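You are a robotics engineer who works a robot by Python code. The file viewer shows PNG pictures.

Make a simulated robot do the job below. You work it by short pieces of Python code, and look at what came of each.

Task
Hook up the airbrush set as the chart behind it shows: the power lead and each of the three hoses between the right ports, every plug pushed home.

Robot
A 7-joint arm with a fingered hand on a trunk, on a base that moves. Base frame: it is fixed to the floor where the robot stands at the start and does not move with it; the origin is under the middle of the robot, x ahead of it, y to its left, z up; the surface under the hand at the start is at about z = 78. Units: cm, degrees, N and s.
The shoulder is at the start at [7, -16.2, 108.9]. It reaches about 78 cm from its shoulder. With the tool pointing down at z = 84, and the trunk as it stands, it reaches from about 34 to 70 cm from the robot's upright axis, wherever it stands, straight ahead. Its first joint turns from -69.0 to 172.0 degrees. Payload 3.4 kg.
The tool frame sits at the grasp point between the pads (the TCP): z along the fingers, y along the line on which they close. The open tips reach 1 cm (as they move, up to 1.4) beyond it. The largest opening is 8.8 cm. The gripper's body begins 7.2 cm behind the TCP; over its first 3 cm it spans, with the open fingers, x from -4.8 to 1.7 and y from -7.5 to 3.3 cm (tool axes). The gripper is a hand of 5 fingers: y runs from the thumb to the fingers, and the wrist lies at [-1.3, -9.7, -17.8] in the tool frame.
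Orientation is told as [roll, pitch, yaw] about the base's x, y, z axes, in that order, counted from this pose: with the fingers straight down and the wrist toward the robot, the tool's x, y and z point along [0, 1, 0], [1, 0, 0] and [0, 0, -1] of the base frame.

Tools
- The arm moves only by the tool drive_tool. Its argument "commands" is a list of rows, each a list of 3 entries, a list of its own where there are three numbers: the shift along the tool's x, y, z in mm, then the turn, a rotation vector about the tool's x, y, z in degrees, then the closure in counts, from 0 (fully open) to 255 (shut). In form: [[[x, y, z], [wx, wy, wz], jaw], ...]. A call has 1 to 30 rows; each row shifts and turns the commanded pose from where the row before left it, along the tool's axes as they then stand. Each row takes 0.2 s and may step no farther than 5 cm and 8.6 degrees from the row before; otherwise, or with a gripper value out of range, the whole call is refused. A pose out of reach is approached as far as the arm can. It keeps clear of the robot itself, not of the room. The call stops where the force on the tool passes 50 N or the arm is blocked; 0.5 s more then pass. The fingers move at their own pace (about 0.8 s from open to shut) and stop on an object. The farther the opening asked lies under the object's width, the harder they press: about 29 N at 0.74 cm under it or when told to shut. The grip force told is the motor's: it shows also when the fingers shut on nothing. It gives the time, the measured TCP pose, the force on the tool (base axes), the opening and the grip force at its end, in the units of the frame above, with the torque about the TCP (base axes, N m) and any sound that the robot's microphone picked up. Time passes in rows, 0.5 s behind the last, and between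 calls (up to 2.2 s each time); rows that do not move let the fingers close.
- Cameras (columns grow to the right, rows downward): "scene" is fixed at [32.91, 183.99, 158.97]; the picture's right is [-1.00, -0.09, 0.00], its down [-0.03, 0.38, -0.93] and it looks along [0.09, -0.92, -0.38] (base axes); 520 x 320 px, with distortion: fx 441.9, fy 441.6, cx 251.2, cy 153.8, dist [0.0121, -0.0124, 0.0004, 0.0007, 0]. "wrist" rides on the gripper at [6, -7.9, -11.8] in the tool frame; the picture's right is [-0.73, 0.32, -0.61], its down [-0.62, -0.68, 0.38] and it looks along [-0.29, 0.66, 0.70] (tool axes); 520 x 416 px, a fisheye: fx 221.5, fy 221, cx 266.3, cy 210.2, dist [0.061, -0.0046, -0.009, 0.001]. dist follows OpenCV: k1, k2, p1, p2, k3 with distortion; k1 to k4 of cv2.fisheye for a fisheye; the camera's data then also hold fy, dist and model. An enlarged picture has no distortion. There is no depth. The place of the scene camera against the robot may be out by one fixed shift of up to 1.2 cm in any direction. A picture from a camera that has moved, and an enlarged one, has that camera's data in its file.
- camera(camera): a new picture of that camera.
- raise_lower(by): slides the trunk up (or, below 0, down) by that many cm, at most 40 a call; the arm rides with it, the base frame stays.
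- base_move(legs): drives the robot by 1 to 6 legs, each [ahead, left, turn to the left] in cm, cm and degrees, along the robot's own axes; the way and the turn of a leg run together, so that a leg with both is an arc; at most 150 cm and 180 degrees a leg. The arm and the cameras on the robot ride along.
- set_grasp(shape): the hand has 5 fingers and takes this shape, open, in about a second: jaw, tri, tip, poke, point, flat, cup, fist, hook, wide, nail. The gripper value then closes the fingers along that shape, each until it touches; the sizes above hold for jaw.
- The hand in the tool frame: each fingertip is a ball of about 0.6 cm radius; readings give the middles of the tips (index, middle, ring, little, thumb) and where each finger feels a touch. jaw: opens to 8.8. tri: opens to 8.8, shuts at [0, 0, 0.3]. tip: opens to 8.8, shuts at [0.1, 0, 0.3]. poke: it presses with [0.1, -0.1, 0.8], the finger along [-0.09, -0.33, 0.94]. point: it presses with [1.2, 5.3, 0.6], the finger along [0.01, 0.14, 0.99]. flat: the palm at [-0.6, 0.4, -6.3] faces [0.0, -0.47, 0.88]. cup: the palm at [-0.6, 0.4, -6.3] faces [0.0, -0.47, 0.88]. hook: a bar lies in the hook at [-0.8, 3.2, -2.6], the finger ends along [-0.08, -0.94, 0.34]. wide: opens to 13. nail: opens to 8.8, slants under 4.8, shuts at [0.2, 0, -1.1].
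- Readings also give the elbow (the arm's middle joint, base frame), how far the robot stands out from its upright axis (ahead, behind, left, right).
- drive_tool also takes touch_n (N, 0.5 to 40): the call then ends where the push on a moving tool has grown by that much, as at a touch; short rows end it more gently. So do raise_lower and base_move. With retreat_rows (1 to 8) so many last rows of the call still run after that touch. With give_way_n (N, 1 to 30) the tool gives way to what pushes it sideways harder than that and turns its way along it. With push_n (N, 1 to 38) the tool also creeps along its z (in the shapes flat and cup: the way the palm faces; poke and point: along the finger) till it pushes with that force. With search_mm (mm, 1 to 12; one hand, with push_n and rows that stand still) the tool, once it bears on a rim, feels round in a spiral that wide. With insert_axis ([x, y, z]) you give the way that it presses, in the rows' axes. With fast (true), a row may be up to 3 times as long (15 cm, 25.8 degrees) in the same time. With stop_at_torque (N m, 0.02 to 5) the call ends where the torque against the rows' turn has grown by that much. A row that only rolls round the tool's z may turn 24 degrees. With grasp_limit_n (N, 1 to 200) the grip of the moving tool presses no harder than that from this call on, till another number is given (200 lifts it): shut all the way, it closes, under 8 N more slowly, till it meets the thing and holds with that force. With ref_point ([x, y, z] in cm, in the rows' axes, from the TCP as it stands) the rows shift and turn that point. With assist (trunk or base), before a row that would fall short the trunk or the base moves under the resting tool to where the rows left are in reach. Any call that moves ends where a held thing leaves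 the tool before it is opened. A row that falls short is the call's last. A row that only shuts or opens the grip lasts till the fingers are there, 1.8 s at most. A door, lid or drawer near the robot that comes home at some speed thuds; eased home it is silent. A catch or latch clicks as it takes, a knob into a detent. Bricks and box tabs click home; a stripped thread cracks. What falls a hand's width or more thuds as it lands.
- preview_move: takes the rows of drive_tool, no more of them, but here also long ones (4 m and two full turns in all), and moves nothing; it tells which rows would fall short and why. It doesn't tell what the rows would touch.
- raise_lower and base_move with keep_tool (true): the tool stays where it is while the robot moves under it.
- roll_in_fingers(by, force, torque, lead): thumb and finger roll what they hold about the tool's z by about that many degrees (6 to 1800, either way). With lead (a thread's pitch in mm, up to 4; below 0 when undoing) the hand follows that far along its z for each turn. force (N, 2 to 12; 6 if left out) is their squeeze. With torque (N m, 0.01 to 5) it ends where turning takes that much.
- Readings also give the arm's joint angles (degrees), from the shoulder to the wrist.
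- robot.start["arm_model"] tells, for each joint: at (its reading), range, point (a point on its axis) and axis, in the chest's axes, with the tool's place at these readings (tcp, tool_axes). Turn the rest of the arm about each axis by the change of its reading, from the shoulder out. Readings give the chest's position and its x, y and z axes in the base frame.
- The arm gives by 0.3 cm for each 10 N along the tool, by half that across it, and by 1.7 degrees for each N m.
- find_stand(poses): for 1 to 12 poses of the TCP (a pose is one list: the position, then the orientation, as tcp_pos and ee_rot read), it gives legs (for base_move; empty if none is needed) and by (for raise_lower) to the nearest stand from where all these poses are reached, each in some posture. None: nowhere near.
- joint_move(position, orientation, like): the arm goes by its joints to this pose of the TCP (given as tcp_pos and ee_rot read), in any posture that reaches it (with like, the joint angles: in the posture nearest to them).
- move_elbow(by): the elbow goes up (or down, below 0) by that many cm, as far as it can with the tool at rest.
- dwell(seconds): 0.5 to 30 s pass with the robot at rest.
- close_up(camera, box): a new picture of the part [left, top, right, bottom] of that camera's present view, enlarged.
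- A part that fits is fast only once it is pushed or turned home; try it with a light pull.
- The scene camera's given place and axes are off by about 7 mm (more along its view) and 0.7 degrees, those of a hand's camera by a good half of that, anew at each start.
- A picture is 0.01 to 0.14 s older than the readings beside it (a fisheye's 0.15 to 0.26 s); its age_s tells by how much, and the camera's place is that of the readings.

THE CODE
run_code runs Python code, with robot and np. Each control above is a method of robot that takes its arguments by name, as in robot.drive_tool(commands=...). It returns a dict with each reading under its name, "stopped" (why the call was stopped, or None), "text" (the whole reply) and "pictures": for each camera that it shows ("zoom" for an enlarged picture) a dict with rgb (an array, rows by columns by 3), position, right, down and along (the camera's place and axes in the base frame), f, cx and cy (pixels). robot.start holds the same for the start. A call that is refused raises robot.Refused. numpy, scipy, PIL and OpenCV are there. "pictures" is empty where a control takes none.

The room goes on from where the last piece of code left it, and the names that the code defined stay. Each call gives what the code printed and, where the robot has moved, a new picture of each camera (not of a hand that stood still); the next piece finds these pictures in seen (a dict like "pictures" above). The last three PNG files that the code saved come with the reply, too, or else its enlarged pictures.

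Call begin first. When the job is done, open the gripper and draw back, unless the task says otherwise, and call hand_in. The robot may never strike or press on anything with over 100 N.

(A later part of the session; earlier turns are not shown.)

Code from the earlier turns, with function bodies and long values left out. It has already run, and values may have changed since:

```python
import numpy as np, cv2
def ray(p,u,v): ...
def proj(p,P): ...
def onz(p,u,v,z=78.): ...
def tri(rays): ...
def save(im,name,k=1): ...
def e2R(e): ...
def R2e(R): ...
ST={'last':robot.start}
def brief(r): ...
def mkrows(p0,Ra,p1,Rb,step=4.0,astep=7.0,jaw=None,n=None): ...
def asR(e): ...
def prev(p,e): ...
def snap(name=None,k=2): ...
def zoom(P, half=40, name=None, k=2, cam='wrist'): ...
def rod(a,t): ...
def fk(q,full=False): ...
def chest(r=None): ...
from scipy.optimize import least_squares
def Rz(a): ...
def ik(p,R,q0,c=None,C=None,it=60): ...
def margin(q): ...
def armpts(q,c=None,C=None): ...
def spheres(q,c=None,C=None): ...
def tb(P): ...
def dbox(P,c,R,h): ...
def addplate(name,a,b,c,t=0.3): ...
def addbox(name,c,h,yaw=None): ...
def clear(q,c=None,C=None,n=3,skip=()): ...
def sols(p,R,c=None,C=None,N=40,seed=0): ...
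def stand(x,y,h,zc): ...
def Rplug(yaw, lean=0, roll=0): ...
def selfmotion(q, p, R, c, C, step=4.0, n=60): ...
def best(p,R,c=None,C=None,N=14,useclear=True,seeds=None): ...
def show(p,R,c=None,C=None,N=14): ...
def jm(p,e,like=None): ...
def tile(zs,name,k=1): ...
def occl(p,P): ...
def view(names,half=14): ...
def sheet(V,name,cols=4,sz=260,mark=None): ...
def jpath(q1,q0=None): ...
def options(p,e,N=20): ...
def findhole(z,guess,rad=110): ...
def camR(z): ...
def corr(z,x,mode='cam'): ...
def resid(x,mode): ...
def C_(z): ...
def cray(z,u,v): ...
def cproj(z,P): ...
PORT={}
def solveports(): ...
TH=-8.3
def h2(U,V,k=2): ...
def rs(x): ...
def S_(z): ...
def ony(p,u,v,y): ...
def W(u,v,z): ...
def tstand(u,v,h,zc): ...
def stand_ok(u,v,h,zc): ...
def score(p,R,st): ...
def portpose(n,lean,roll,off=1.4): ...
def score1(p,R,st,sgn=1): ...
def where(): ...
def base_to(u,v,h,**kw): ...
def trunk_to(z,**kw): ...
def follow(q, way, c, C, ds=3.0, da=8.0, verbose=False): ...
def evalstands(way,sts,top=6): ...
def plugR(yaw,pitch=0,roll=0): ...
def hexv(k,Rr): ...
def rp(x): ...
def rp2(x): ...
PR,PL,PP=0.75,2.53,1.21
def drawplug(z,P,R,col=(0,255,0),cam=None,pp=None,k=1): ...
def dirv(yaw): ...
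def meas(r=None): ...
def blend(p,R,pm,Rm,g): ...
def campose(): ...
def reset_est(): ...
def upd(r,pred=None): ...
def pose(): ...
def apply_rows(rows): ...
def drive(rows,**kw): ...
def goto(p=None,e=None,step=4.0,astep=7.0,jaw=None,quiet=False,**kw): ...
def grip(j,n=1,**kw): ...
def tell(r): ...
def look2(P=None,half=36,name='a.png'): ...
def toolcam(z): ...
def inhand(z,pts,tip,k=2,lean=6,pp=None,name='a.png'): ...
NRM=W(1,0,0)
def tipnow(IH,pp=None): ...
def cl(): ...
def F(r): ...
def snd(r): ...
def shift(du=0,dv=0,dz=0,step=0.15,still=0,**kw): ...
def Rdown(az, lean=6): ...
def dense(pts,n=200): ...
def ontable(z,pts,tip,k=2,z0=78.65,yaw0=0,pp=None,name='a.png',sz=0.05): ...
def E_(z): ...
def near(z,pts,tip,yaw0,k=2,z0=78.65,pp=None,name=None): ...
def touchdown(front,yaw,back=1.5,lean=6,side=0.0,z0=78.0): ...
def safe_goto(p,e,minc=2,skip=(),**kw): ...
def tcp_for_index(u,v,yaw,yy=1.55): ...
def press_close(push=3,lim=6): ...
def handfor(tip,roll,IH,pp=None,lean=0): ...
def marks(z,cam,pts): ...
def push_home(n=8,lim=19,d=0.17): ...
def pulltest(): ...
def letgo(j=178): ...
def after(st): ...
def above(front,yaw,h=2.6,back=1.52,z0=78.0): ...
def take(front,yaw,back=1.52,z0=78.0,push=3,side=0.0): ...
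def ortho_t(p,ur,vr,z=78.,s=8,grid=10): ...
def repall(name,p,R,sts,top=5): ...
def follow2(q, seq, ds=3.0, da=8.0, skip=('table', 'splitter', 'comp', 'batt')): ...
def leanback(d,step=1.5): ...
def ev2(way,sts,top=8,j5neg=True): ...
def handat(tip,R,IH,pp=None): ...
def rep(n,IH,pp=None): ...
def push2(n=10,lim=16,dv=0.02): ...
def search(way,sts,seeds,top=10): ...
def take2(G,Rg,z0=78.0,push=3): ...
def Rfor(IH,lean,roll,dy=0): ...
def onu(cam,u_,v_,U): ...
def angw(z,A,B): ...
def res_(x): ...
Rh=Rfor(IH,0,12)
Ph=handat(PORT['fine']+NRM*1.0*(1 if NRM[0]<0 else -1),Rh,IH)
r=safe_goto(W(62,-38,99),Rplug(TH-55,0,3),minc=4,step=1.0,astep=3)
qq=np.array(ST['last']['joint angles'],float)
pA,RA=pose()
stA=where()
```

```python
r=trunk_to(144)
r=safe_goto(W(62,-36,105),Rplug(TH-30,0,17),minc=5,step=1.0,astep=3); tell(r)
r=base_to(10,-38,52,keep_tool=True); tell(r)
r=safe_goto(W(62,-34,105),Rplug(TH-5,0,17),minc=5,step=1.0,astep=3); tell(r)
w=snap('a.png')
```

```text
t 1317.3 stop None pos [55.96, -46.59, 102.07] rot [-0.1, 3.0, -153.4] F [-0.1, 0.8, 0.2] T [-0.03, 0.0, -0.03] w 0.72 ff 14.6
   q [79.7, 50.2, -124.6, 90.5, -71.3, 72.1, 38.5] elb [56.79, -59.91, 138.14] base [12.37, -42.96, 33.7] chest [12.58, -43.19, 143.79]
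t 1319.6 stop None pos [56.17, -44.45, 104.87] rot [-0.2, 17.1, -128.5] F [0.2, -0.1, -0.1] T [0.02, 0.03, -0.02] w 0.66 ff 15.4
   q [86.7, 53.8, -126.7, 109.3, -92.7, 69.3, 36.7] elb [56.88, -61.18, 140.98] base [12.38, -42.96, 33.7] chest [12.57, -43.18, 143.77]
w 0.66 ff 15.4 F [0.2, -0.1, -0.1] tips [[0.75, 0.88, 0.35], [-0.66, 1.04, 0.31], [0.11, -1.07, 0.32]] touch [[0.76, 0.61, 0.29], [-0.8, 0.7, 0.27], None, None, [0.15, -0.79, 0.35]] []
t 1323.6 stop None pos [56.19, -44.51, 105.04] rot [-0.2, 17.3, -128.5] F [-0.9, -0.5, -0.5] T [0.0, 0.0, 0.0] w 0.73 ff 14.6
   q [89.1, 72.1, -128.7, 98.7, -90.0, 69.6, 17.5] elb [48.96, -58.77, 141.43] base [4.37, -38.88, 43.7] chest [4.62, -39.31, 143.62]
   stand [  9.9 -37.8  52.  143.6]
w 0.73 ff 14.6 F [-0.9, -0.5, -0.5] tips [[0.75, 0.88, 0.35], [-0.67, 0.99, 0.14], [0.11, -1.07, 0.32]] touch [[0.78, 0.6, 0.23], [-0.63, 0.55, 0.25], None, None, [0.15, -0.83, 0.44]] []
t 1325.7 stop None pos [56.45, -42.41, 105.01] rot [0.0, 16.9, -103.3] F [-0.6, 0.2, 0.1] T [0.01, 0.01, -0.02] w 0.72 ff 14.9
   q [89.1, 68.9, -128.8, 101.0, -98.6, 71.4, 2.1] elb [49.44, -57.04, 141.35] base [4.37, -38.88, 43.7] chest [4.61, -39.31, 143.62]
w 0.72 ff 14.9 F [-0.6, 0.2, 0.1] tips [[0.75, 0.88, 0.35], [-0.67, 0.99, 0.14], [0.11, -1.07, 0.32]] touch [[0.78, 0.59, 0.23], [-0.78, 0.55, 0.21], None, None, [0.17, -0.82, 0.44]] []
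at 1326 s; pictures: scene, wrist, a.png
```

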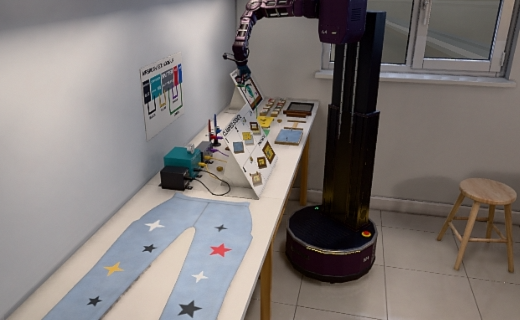

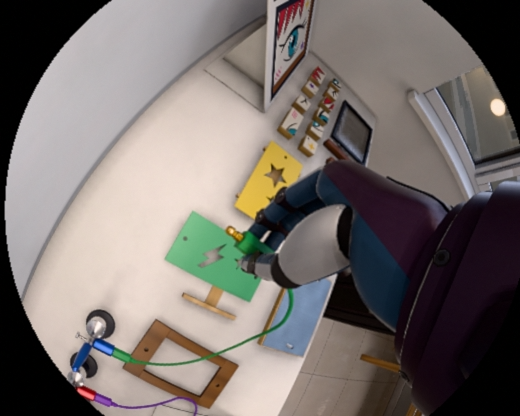

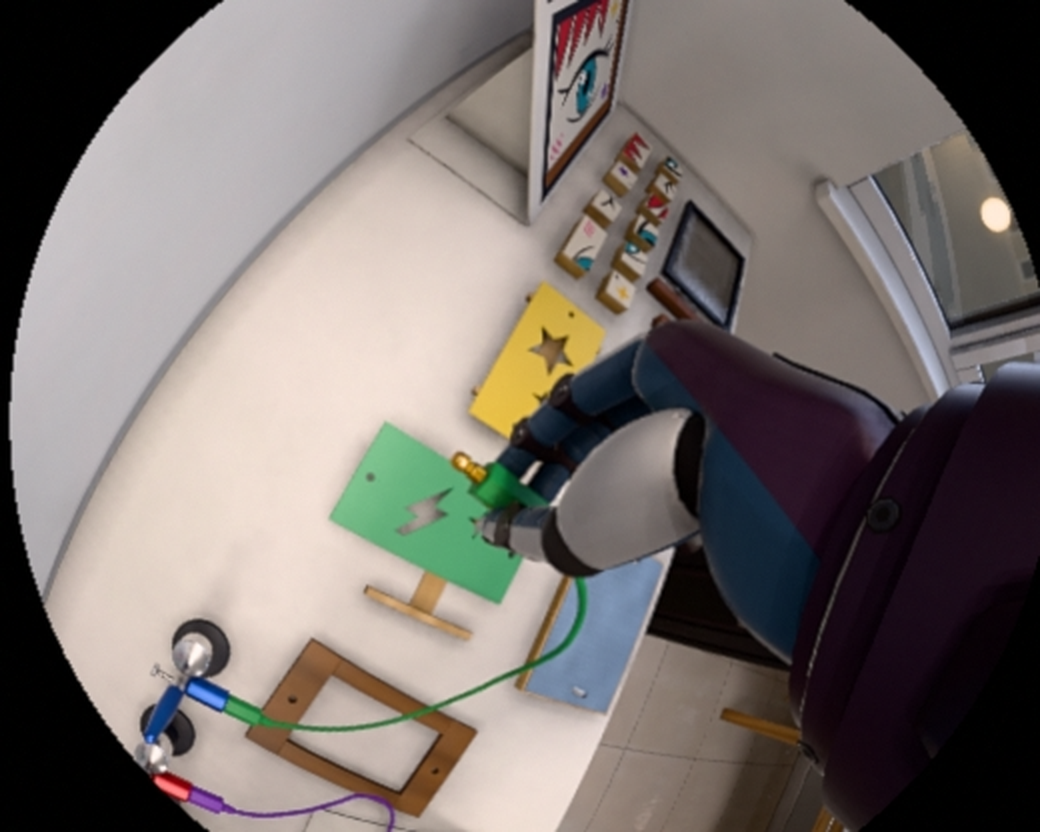

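```python
r=base_to(10,-20,52); tell(r); print(tb(pose()[0]))
a=zoom(pose()[0]+pose()[1]@[1.0,0,0.4],half=36,name='a.png')
w=snap('b.png')
```

```text
t 1327.9 stop None pos [59.39, -24.56, 104.97] rot [0.0, 17.2, -103.5] F [-0.5, -0.9, 0.8] T [0.01, -0.03, -0.01] w 0.78 ff 15.1
   q [89.1, 68.9, -128.8, 101.0, -98.5, 71.4, 2.1] elb [52.01, -39.1, 141.41] base [7.21, -20.96, 43.4] chest [7.49, -21.56, 143.65]
   stand [ 10.2 -19.7  51.7 143.6]
w 0.78 ff 15.1 F [-0.5, -0.9, 0.8] tips [[0.75, 0.88, 0.35], [-0.87, 1.04, 0.18], [0.04, -1.07, 0.29]] touch [[0.84, 0.63, 0.19], [-0.79, 0.6, 0.21], None, None, [-0.05, -0.69, 0.24]] []
[ 62.20815465 -15.86079835 104.95422696]
at 1328 s; pictures: scene, wrist, a.png, b.png
```

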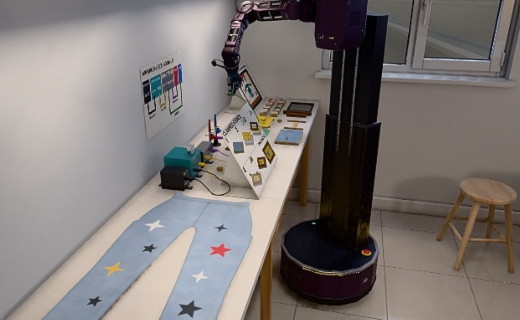

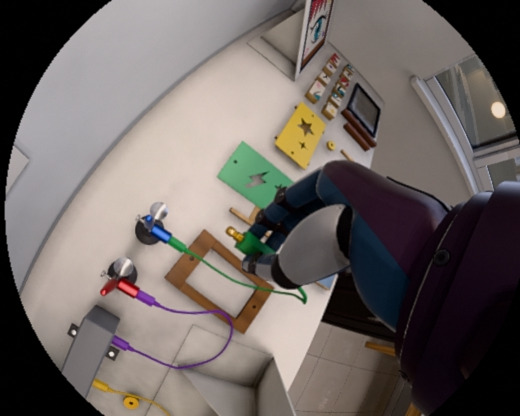

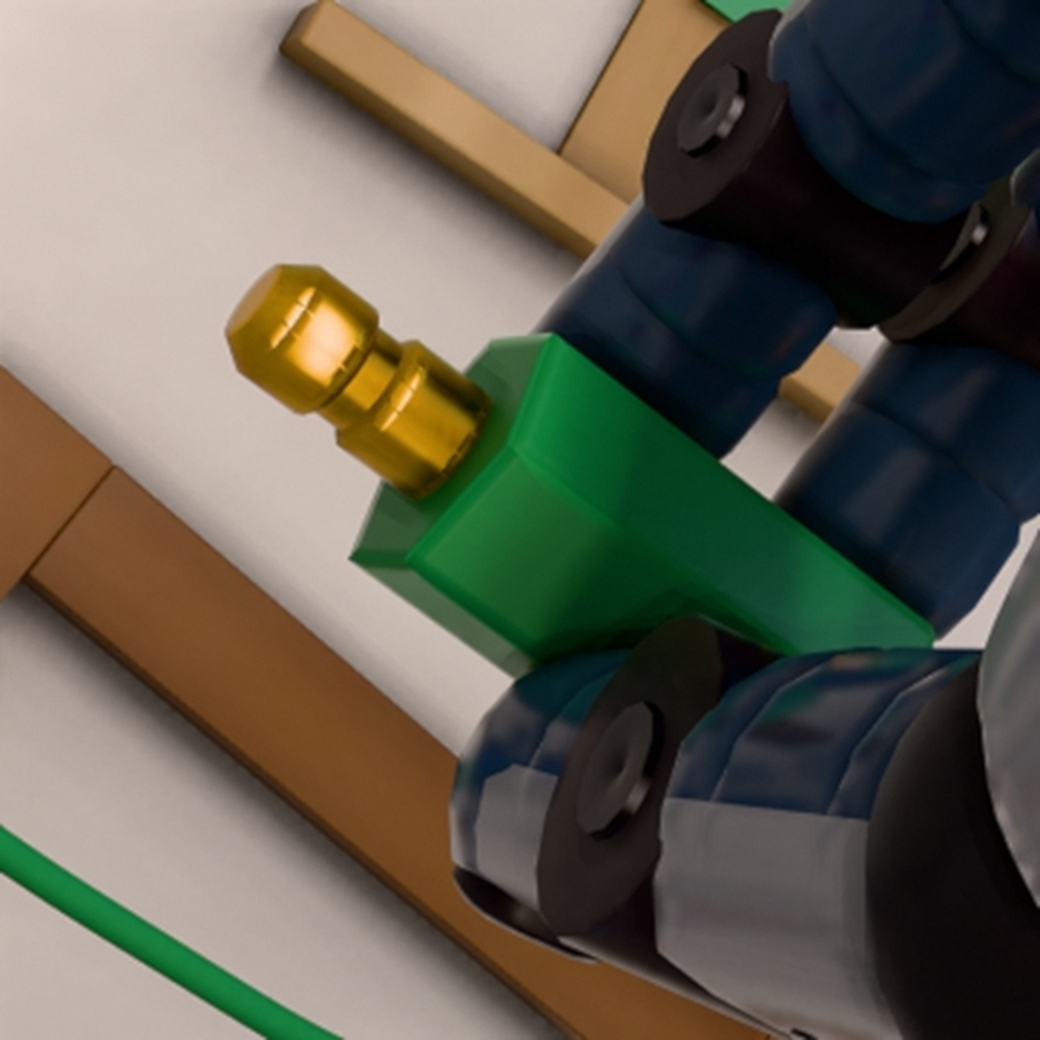

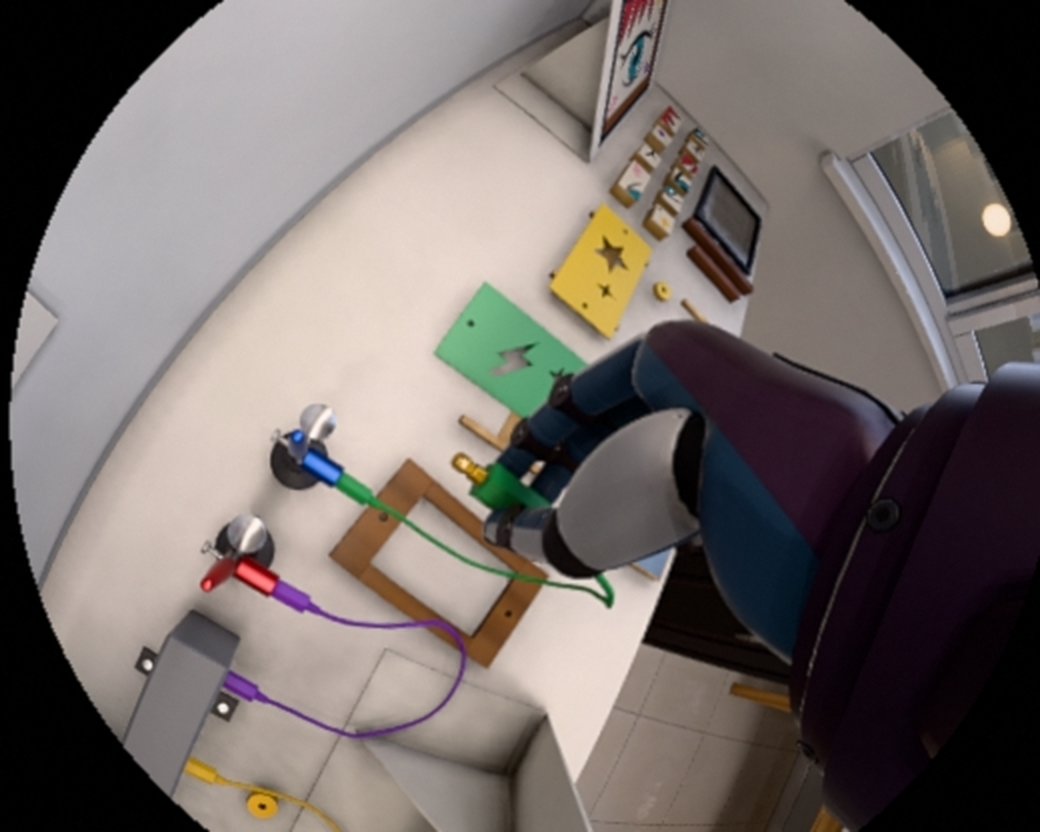

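```python
r=safe_goto(W(66.5,-13,104.5),Rplug(TH-5,0,15),minc=4,step=1.0,astep=3)
r=base_to(10,-8,52); tell(r); print(tb(pose()[0]))
w=snap('b.png')
q=np.array(ST['last']['joint angles'],float); print(clear(q,n=4))
```

```text
t 1329.6 stop None pos [64.0, -22.1, 104.62] rot [0.2, 15.3, -103.4] F [-0.2, -0.2, -0.9] T [0.02, -0.05, -0.01] w 0.78 ff 14.7
   q [86.4, 60.6, -126.0, 85.6, -92.0, 72.6, -6.4] elb [53.61, -35.1, 140.65] base [7.21, -20.96, 43.4] chest [7.41, -21.3, 143.56]
t 1331.5 stop None pos [65.48, -10.64, 104.62] rot [-0.4, 14.9, -103.5] F [-0.1, -0.5, 0.1] T [0.01, 0.02, -0.01] w 0.76 ff 15.0
   q [86.4, 60.4, -126.0, 85.2, -91.5, 72.9, -6.8] elb [54.97, -23.37, 140.74] base [8.58, -9.74, 43.7] chest [8.93, -9.88, 143.67]
   stand [  9.9  -8.4  52.  143.7]
w 0.76 ff 15.0 F [-0.1, -0.5, 0.1] tips [[0.75, 0.88, 0.35], [-0.86, 0.94, 0.3], [0.04, -1.07, 0.29]] touch [[0.74, 0.63, 0.25], [-0.81, 0.78, 0.22], None, None, [0.02, -0.64, 0.32]] []
[ 66.32498391  -1.24948454 104.5500516 ]
[(9.1, 'cam', 'wall'), (10.9, 'fing', 'sign'), (11.6, 'palm', 'sign'), (12.7, 'fing', 'red')]
at 1332 s; pictures: scene, wrist, b.png
```

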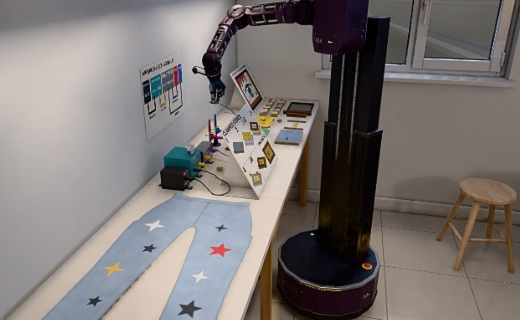

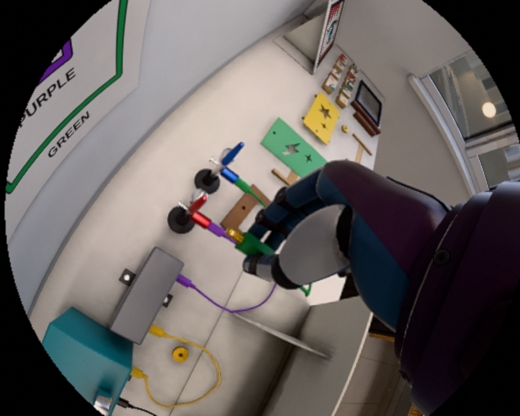

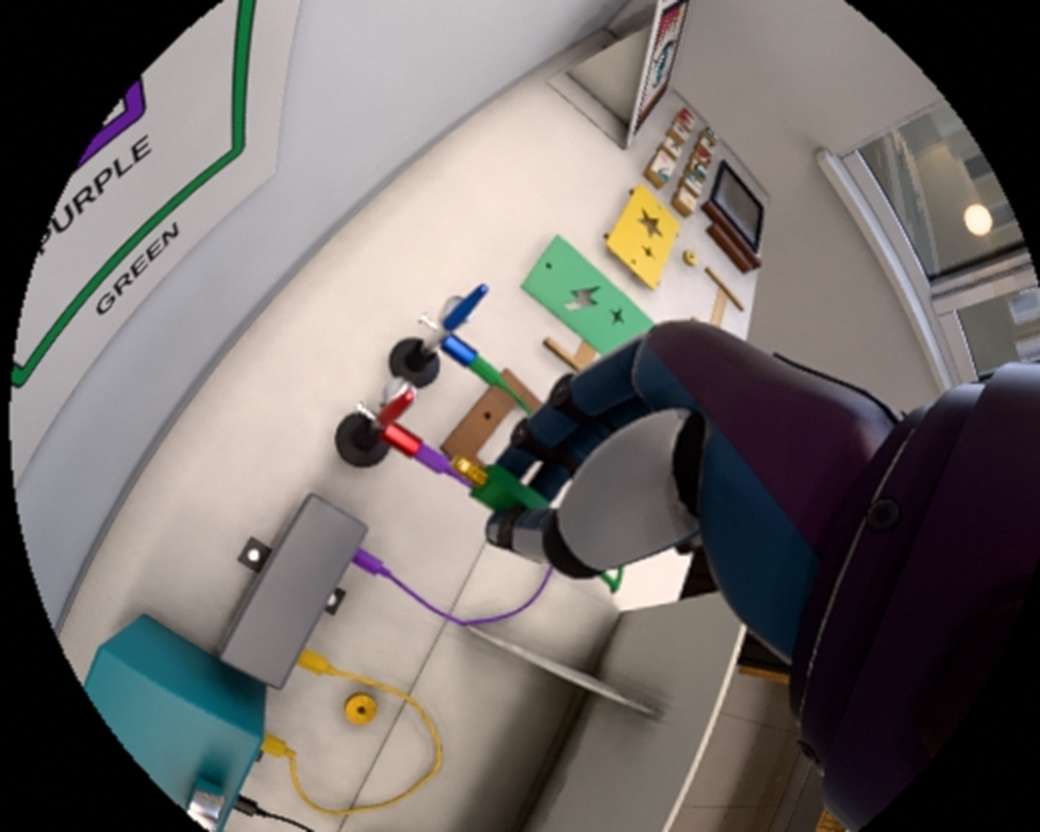

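```python
r=base_to(10,1,52); tell(r); print(tb(pose()[0]))
r=safe_goto(W(65,7.6,97.5),Rplug(TH-3,0,12),minc=3,step=1.0,astep=3,touch_n=4); tell(r)
w=snap('b.png')
q=np.array(ST['last']['joint angles'],float); print(clear(q,n=4))
a=zoom(pose()[0]+pose()[1]@[1.0,0,0.4],half=36,name='a.png')
```

```text
t 1333.4 stop None pos [66.89, -1.44, 104.49] rot [-0.4, 14.9, -103.5] F [-0.6, 0.8, -0.7] T [0.01, -0.01, -0.05] w 0.76 ff 14.7
   q [86.4, 60.4, -126.0, 85.2, -91.5, 72.9, -6.8] elb [56.67, -14.34, 140.71] base [10.35, -0.08, 43.7] chest [10.49, -0.59, 143.64]
   stand [ 10.3   1.4  52.  143.6]
w 0.76 ff 14.7 F [-0.6, 0.8, -0.7] tips [[0.75, 0.88, 0.35], [-0.86, 0.94, 0.3], [0.04, -1.07, 0.29]] touch [[0.76, 0.57, 0.22], [-0.82, 0.68, 0.19], None, None, [0.02, -0.66, 0.24]] []
[ 66.33722872   8.14774149 104.47679521]
t 1336.8 stop None pos [65.48, -1.77, 97.68] rot [0.0, 12.1, -101.1] F [-1.2, -0.9, -0.2] T [0.02, -0.01, -0.02] w 0.81 ff 15.2
   q [75.2, 53.2, -126.4, 76.9, -92.8, 65.9, -6.6] elb [56.49, -10.73, 136.66] base [10.35, -0.09, 43.7] chest [10.45, -0.36, 143.59]
w 0.81 ff 15.2 F [-1.2, -0.9, -0.2] tips [[0.75, 0.88, 0.35], [-0.69, 1.0, 0.2], [0.11, -1.23, 0.26]] touch [[0.77, 0.58, 0.18], [-0.69, 0.57, 0.22], None, None, [0.07, -0.58, 0.31]] []
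[(8.4, 'palm', 'sign'), (9.1, 'flange', 'sign'), (9.2, 'fing', 'sign'), (10.5, 'cam', 'wall')]
at 1337 s; pictures: scene, wrist, b.png, a.png
```

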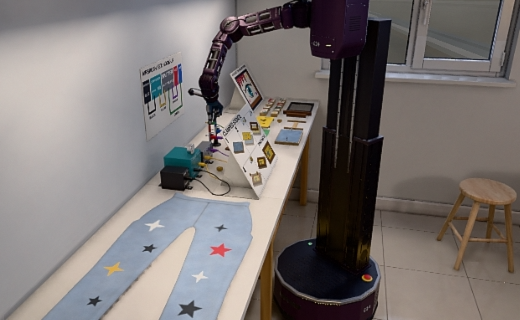

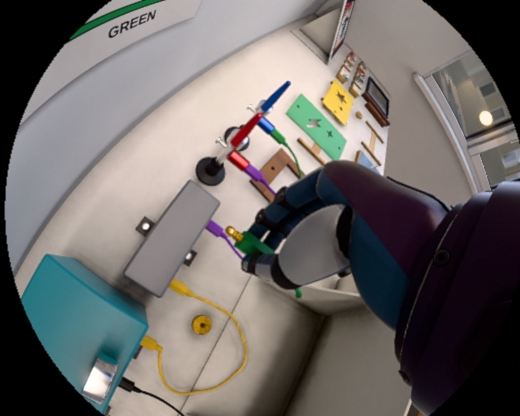

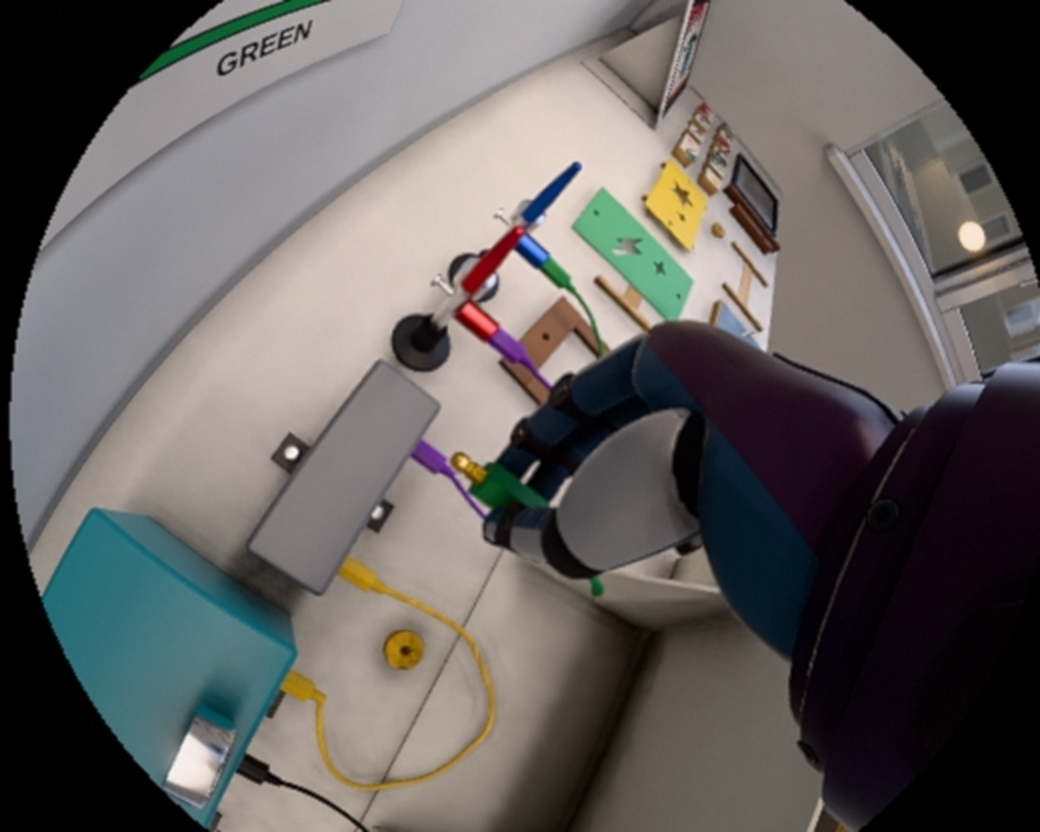

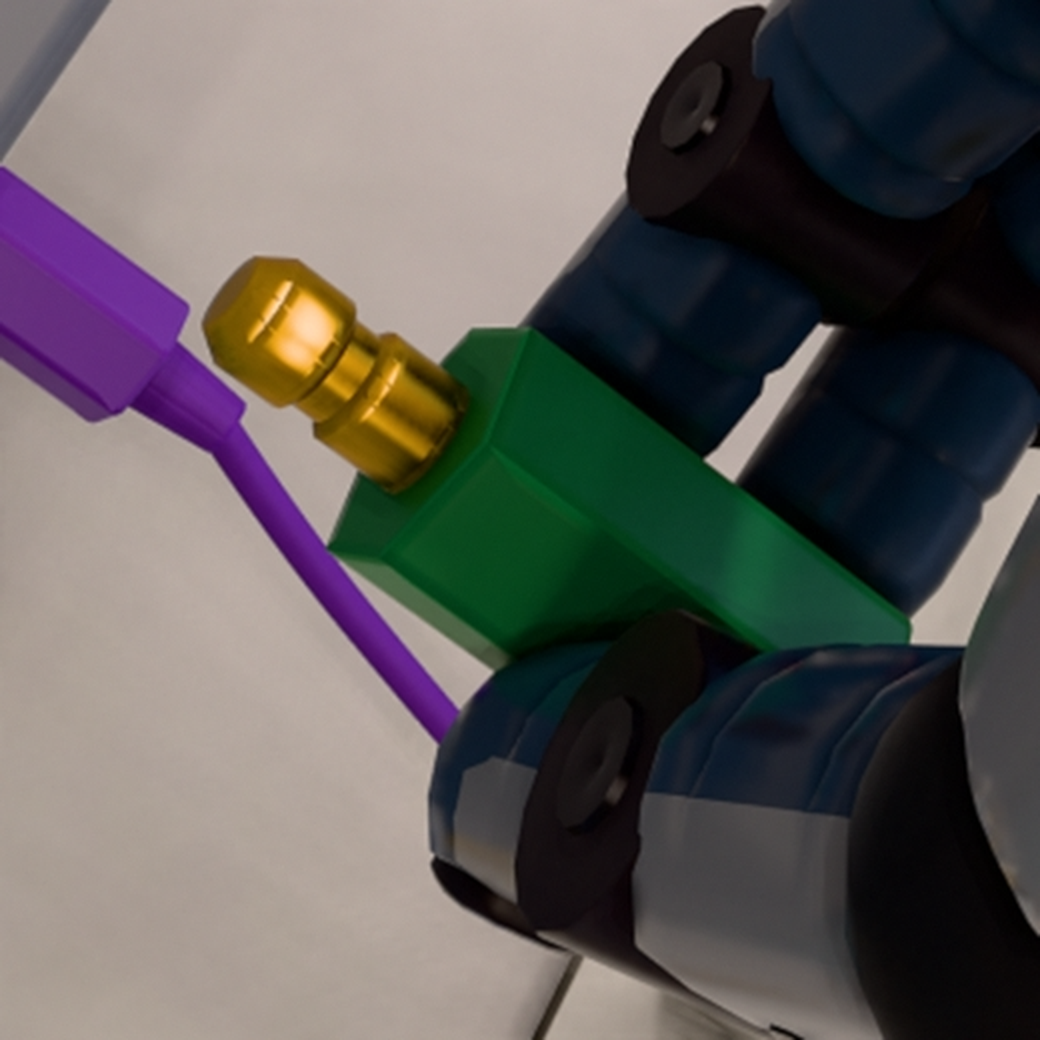

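```python
r=safe_goto(W(63.2,7.6,97.5),Rplug(TH-1,0,12),minc=3,step=1.0,astep=3,touch_n=4)
r=upd(robot.raise_lower(by=-11.5,touch_n=4)); brief(r); tell(r); print(tb(pose()[0]))
w=snap('b.png')
q=np.array(ST['last']['joint angles'],float); print(clear(q,n=5))
a=zoom(pose()[0]+pose()[1]@[1.0,0,0.4],half=36,name='a.png')
```

```text
t 1337.9 stop None pos [63.69, -1.37, 97.51] rot [0.0, 12.0, -99.3] F [0.4, 0.6, -0.7] T [0.04, -0.01, -0.01] w 0.81 ff 14.8
   q [75.6, 53.7, -127.1, 81.8, -95.6, 65.7, -3.1] elb [56.38, -11.0, 136.84] base [10.35, -0.09, 43.7] chest [10.44, -0.35, 143.6]
t 1345.6 stop None pos [63.67, -1.18, 86.04] rot [-0.2, 12.0, -99.4] F [0.1, 0.0, 0.4] T [0.0, -0.03, -0.01] w 0.81 ff 15.3
   q [75.6, 53.0, -128.1, 80.9, -94.8, 64.8, -3.4] elb [56.61, -10.75, 125.66] base [10.35, -0.09, 43.7] chest [10.41, -0.48, 132.42]
w 0.81 ff 15.3 F [0.1, 0.0, 0.4] tips [[0.75, 0.88, 0.35], [-0.69, 1.0, 0.2], [0.11, -1.23, 0.26]] touch [[0.78, 0.61, 0.2], [-0.67, 0.59, 0.16], None, None, [0.08, -0.7, 0.27]] []
[63.1789072   7.85144389 85.94342139]
[(4.2, 'fing', 'splitter'), (4.4, 'fing', 'fin1'), (4.4, 'palm', 'fin1'), (5.0, 'thumb', 'splitter'), (5.5, 'palm', 'splitter')]
at 1346 s; pictures: scene, wrist, b.png, a.png
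```

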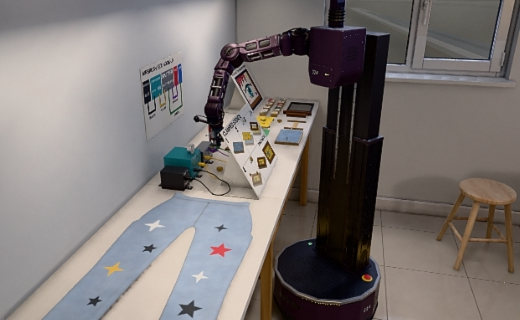

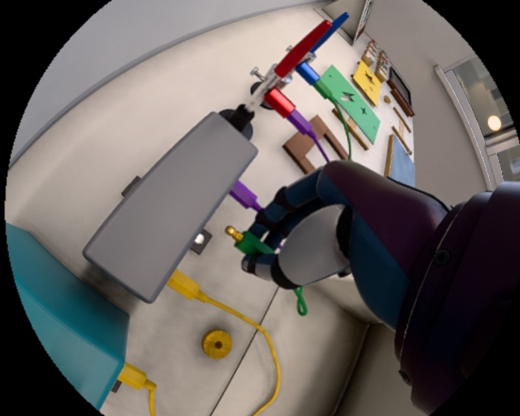

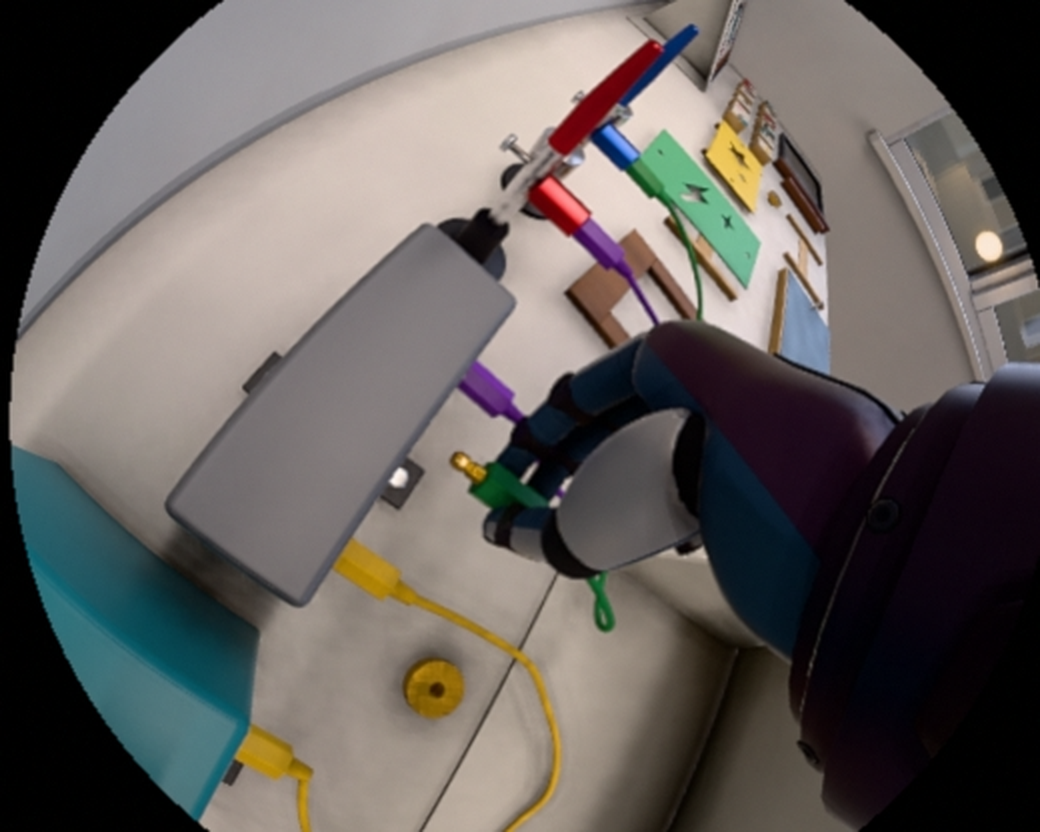

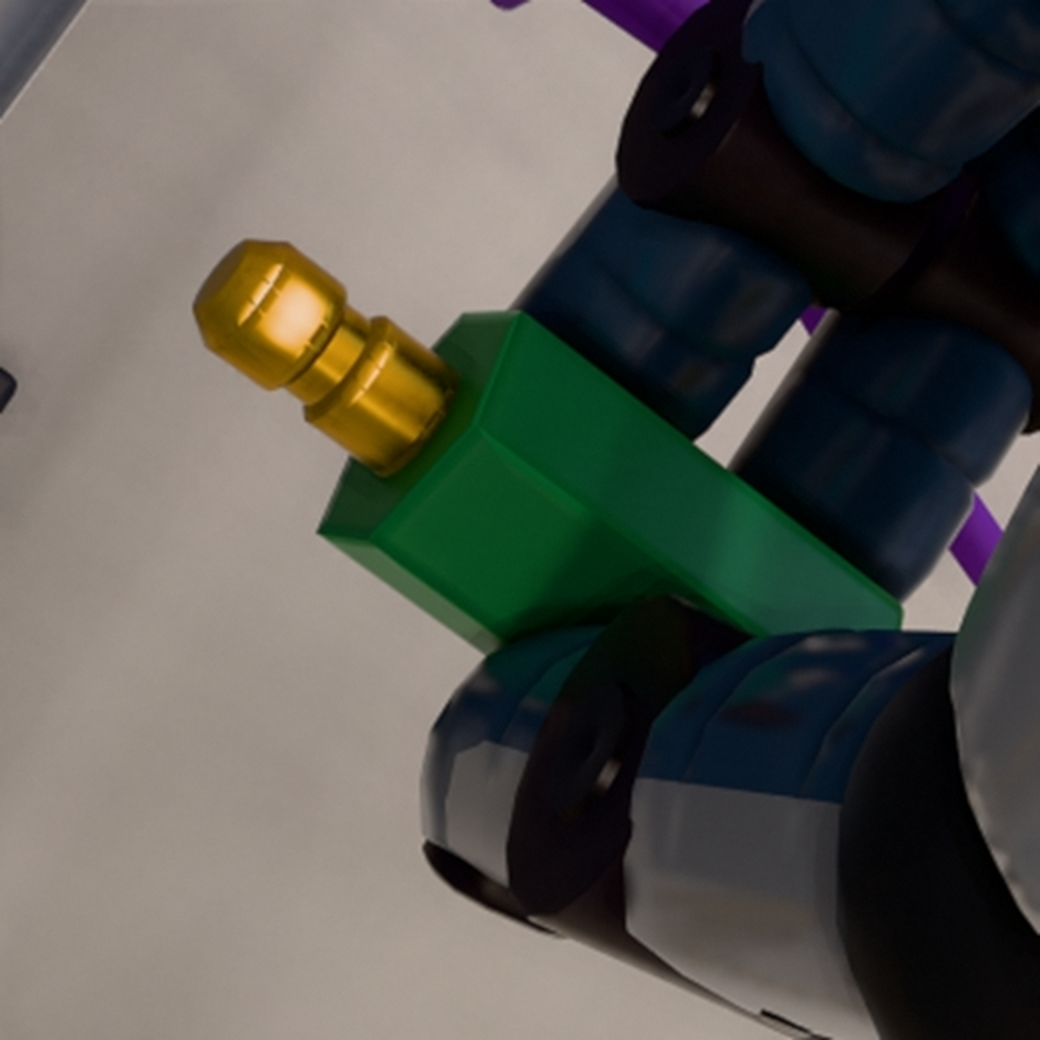

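```python
IH=inhand(a,[(0,0,(317,531)),(1,0,(371,541)),(2,0,(480,429)),(3,0,(520,310)),(4,0,(463,314)),(3,1,(902,608))],(217,280),lean=0,name='b.png')
Rh=Rfor(IH,-3,12)
Ph=handat(PORT['fine']-1.0*NRM+[0,0,-0.2],Rh,IH); print(tb(Ph))
r=safe_goto(Ph,Rh,minc=1.5,skip=('table','splitter'),step=0.5,astep=2,touch_n=3); tell(r)
a,c=look2(PORT['fine']-0.6*NRM,half=50); rep('fine',IH)
q=np.array(ST['last']['joint angles'],float); print(clear(q,n=5))
```

```text
front [ 1.54 -0.33  0.27] yaw,pitch,roll [  1.9   0.8 -51.5] sd [0.02 0.04 0.06 0.42 0.62 0.76] res [ 0.5  0.7  0.1  0.4 -1.  -0.2  0.3  1.2 -0.   0.2 -0.4 -1.   0.7 -1.3
 -1.9 -0.4  0.2  0.1]
plug axis [ 1.    0.   -0.03]
[63.22359374  7.55817825 82.95255844]
t 1347.5 stop None pos [63.81, -1.72, 83.01] rot [-2.6, 11.8, -100.7] F [-0.6, -0.7, -0.1] T [0.0, 0.0, -0.01] w 0.81 ff 14.9
   q [68.4, 50.8, -122.8, 72.7, -92.4, 64.1, -9.1] elb [55.79, -10.13, 122.81] base [10.35, -0.09, 43.7] chest [10.44, -0.43, 132.05]
w 0.81 ff 14.9 F [-0.6, -0.7, -0.1] tips [[0.75, 0.88, 0.35], [-0.69, 1.0, 0.2], [0.11, -1.23, 0.26]] touch [[0.81, 0.52, 0.27], [-0.69, 0.61, 0.27], None, None, [0.1, -0.72, 0.38]] []
tipnow [66.    7.81 82.68] port px [755. 262.] tipnow px [806. 272.] wrist tip [310. 256.] port [253. 216.]
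[(2.6, 'thumb', 'splitter'), (2.8, 'fing', 'splitter'), (3.1, 'palm', 'splitter'), (4.0, 'palm', 'fin1'), (4.5, 'fing', 'fin1')]
at 1348 s; pictures: scene, wrist, b.png, a.png
```

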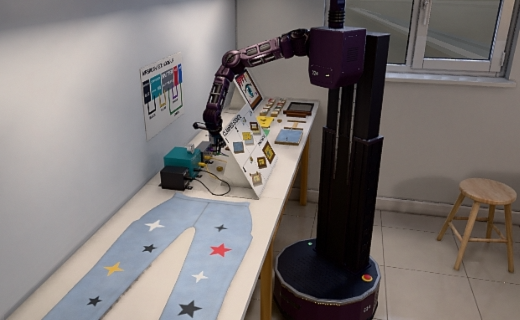

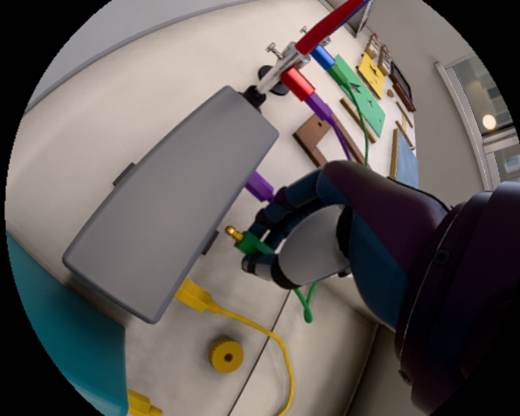

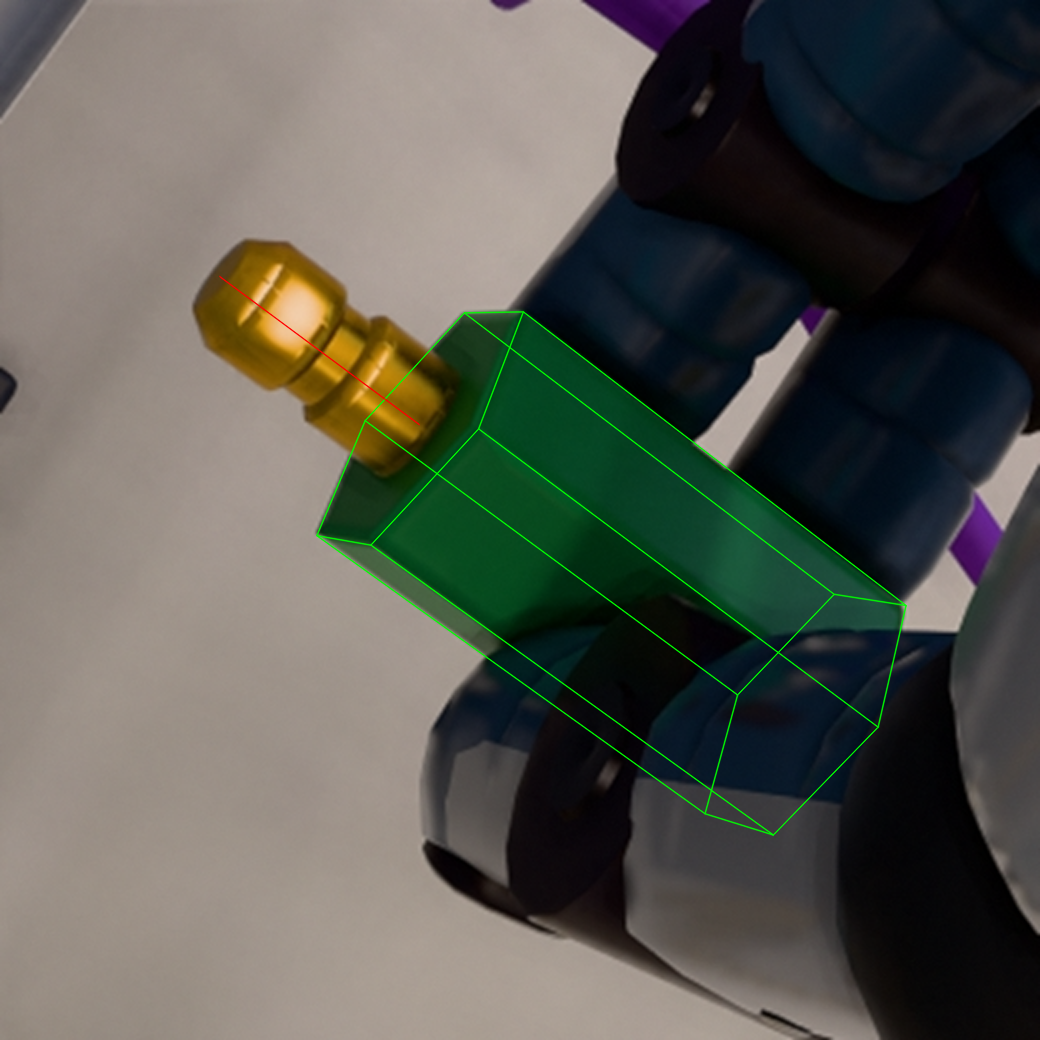

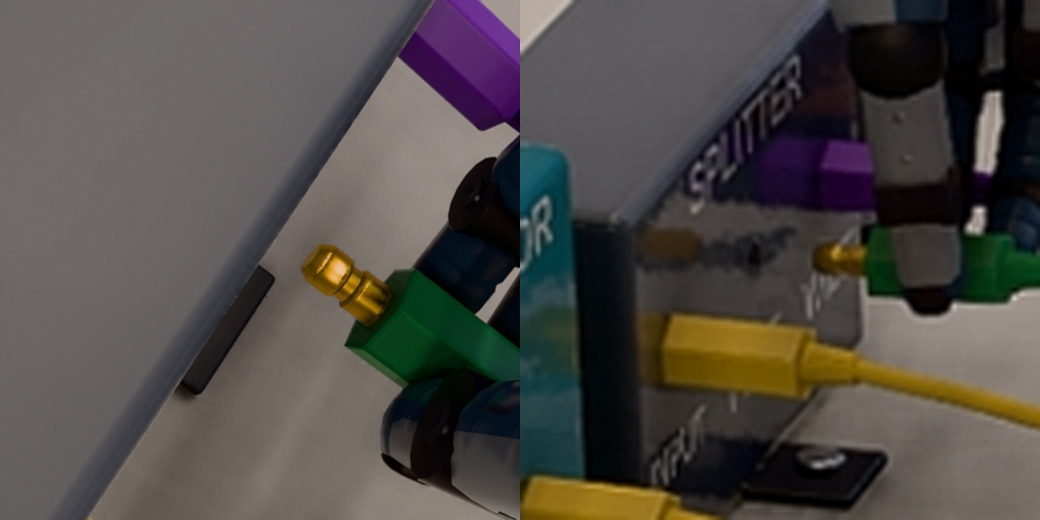

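```python
cam_=E_(a)
for zz in (78.15,78.3):
    A_=onz(cam_,275,279,zz); B_=onz(cam_,197,394,zz); print('foot',np.round(tb(A_),2),np.round(tb(B_),2),np.round(tb((A_+B_)/2),2))
zy=zoom(PORT['input']-NRM*1.8,half=30); zp=zoom(PORT['wide']-NRM*1.8,half=30)
def ovl(z,n):
    return drawplug(z,PORT[n],plugR(TH,0,0),cam=E_(z),pp=PP,k=1)
save(np.hstack([ovl(zy,'input'),ovl(zp,'wide')]),'a.png',1)
save(np.hstack([zy['rgb'],zp['rgb']]),'b.png',1)
```

```text
foot [65.02  6.82 78.15] [65.07  9.18 78.15] [65.05  8.   78.15]
foot [65.06  6.87 78.3 ] [65.11  9.21 78.3 ] [65.09  8.04 78.3 ]
at 1348 s; pictures: a.png, b.png
```

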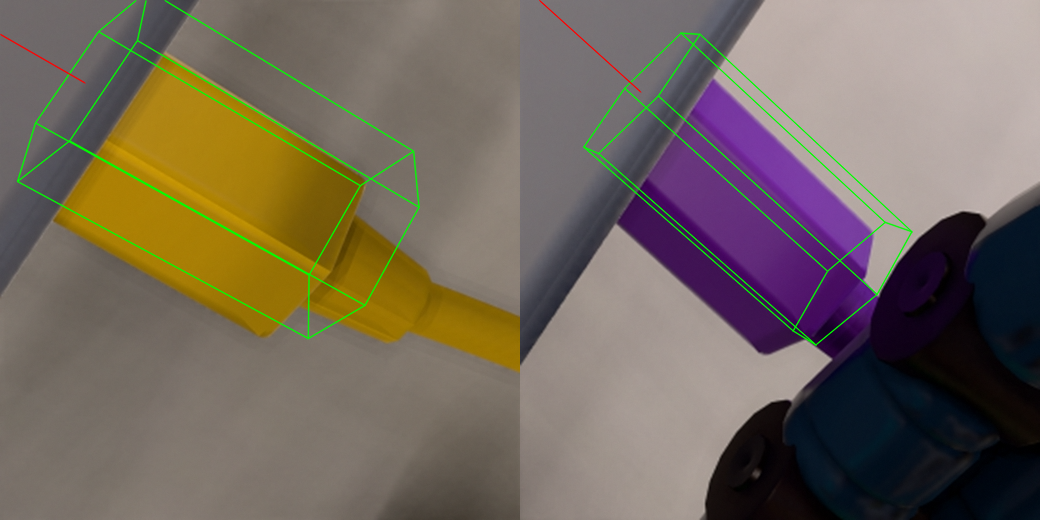

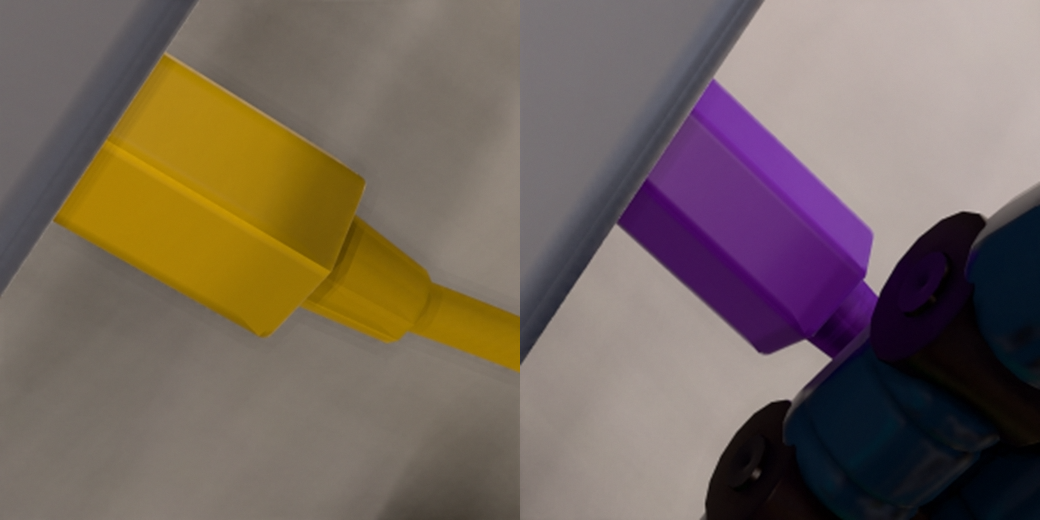

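```python
def fitnb(zy,zp,py,pp_):
    cy_,cp_=E_(zy),E_(zp)
    def res(x):
        out=[]
        for cam__,n,pl,ro in ((cy_,'input',py,x[3]),(cp_,'wide',pp_,x[4])):
            P=PORT[n]+W(*x[:3]); R=plugR(TH,0,ro)
            for kk,uv in pl: out.append(proj(cam__,P+R@(hexv(kk,PR-0.015)-[PL-0.02,0,0]))-np.array(uv))
        return np.concatenate(out)/2
    s=least_squares(res,[0,0.2,0,-30,-10]); sd=np.sqrt(np.diag(np.linalg.inv(s.jac.T@s.jac)))
    print(np.round(s.x,2),np.round(sd,2),np.round(s.fun,1)); return s.x
x_=fitnb(zy,zp,[(1,(263,336)),(2,(328,272)),(3,(366,178))],[(0,(245,353)),(1,(292,337)),(2,(346,277)),(3,(353,235))])
print('fine here',np.round(tb(PORT['fine'])+x_[:3],2),'tipnow',np.round(tb(tipnow(IH)),2))
a1=zoom(pose()[0]+pose()[1]@[1.0,0,0.4],half=36,name='a.png')
```

```text
[  0.17   0.16  -0.3  -42.02 -29.94] [0.01 0.01 0.03 1.58 1.33] [ 6.4  1.8  4.9  3.8  5.9  4.  -4.4 -0.4 -5.1 -2.2 -4.7 -4.6 -5.6 -3.7]
fine here [67.14  8.06 82.54] tipnow [66.    7.81 82.68]
at 1348 s; pictures: a.png
```

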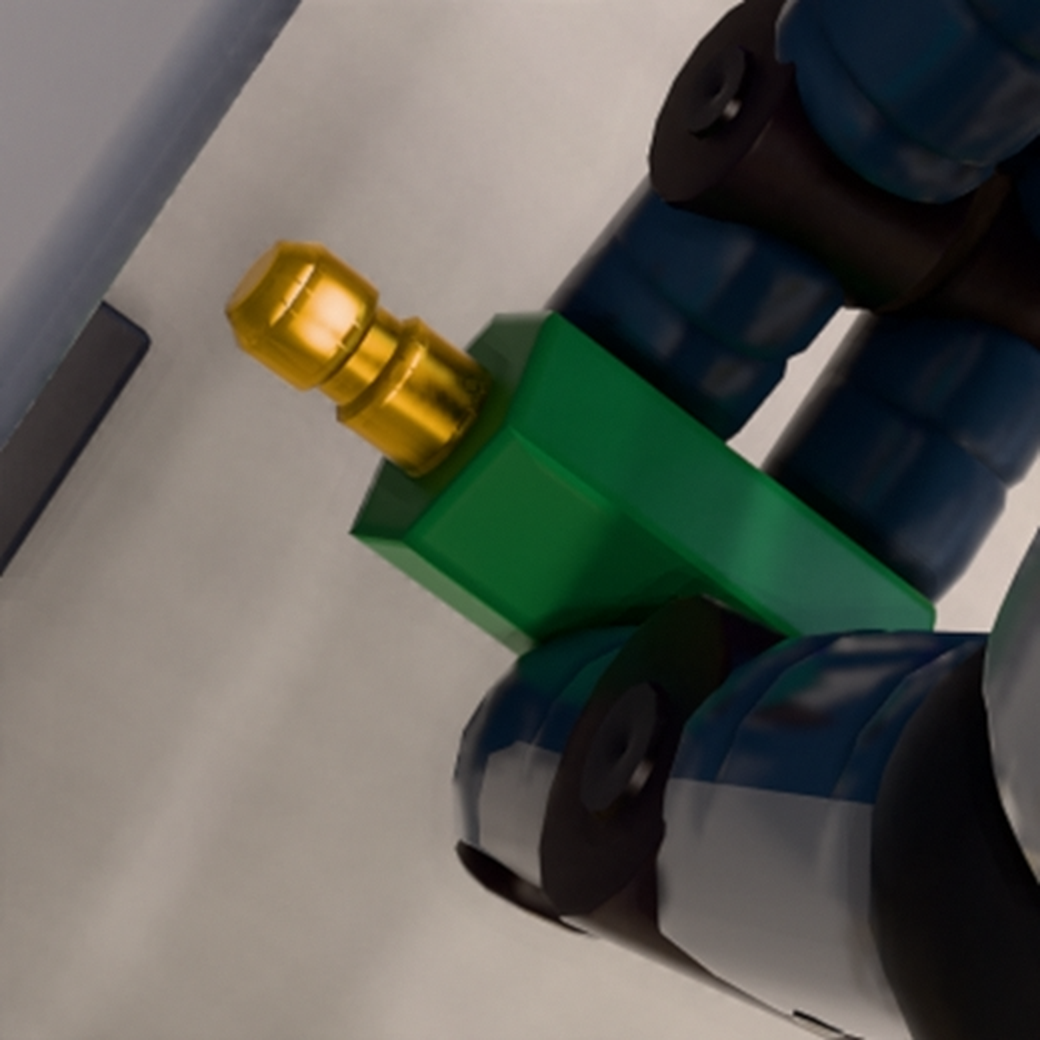

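```python
r=shift(0.55,0.22,0.05,step=0.25,still=2,touch_n=3)
a,c=look2(PORT['fine']-0.3*NRM,half=40); rep('fine',IH)
```

```text
stop: None | tcp [63.73  7.69 82.99] F [-0.3 -0.   0.6] w 0.81 ff 15.3 []
tipnow [66.48  8.02 82.69] port px [766. 263.] tipnow px [789. 274.] wrist tip [296. 278.] port [271. 239.]
at 1349 s; pictures: scene, wrist, a.png
```

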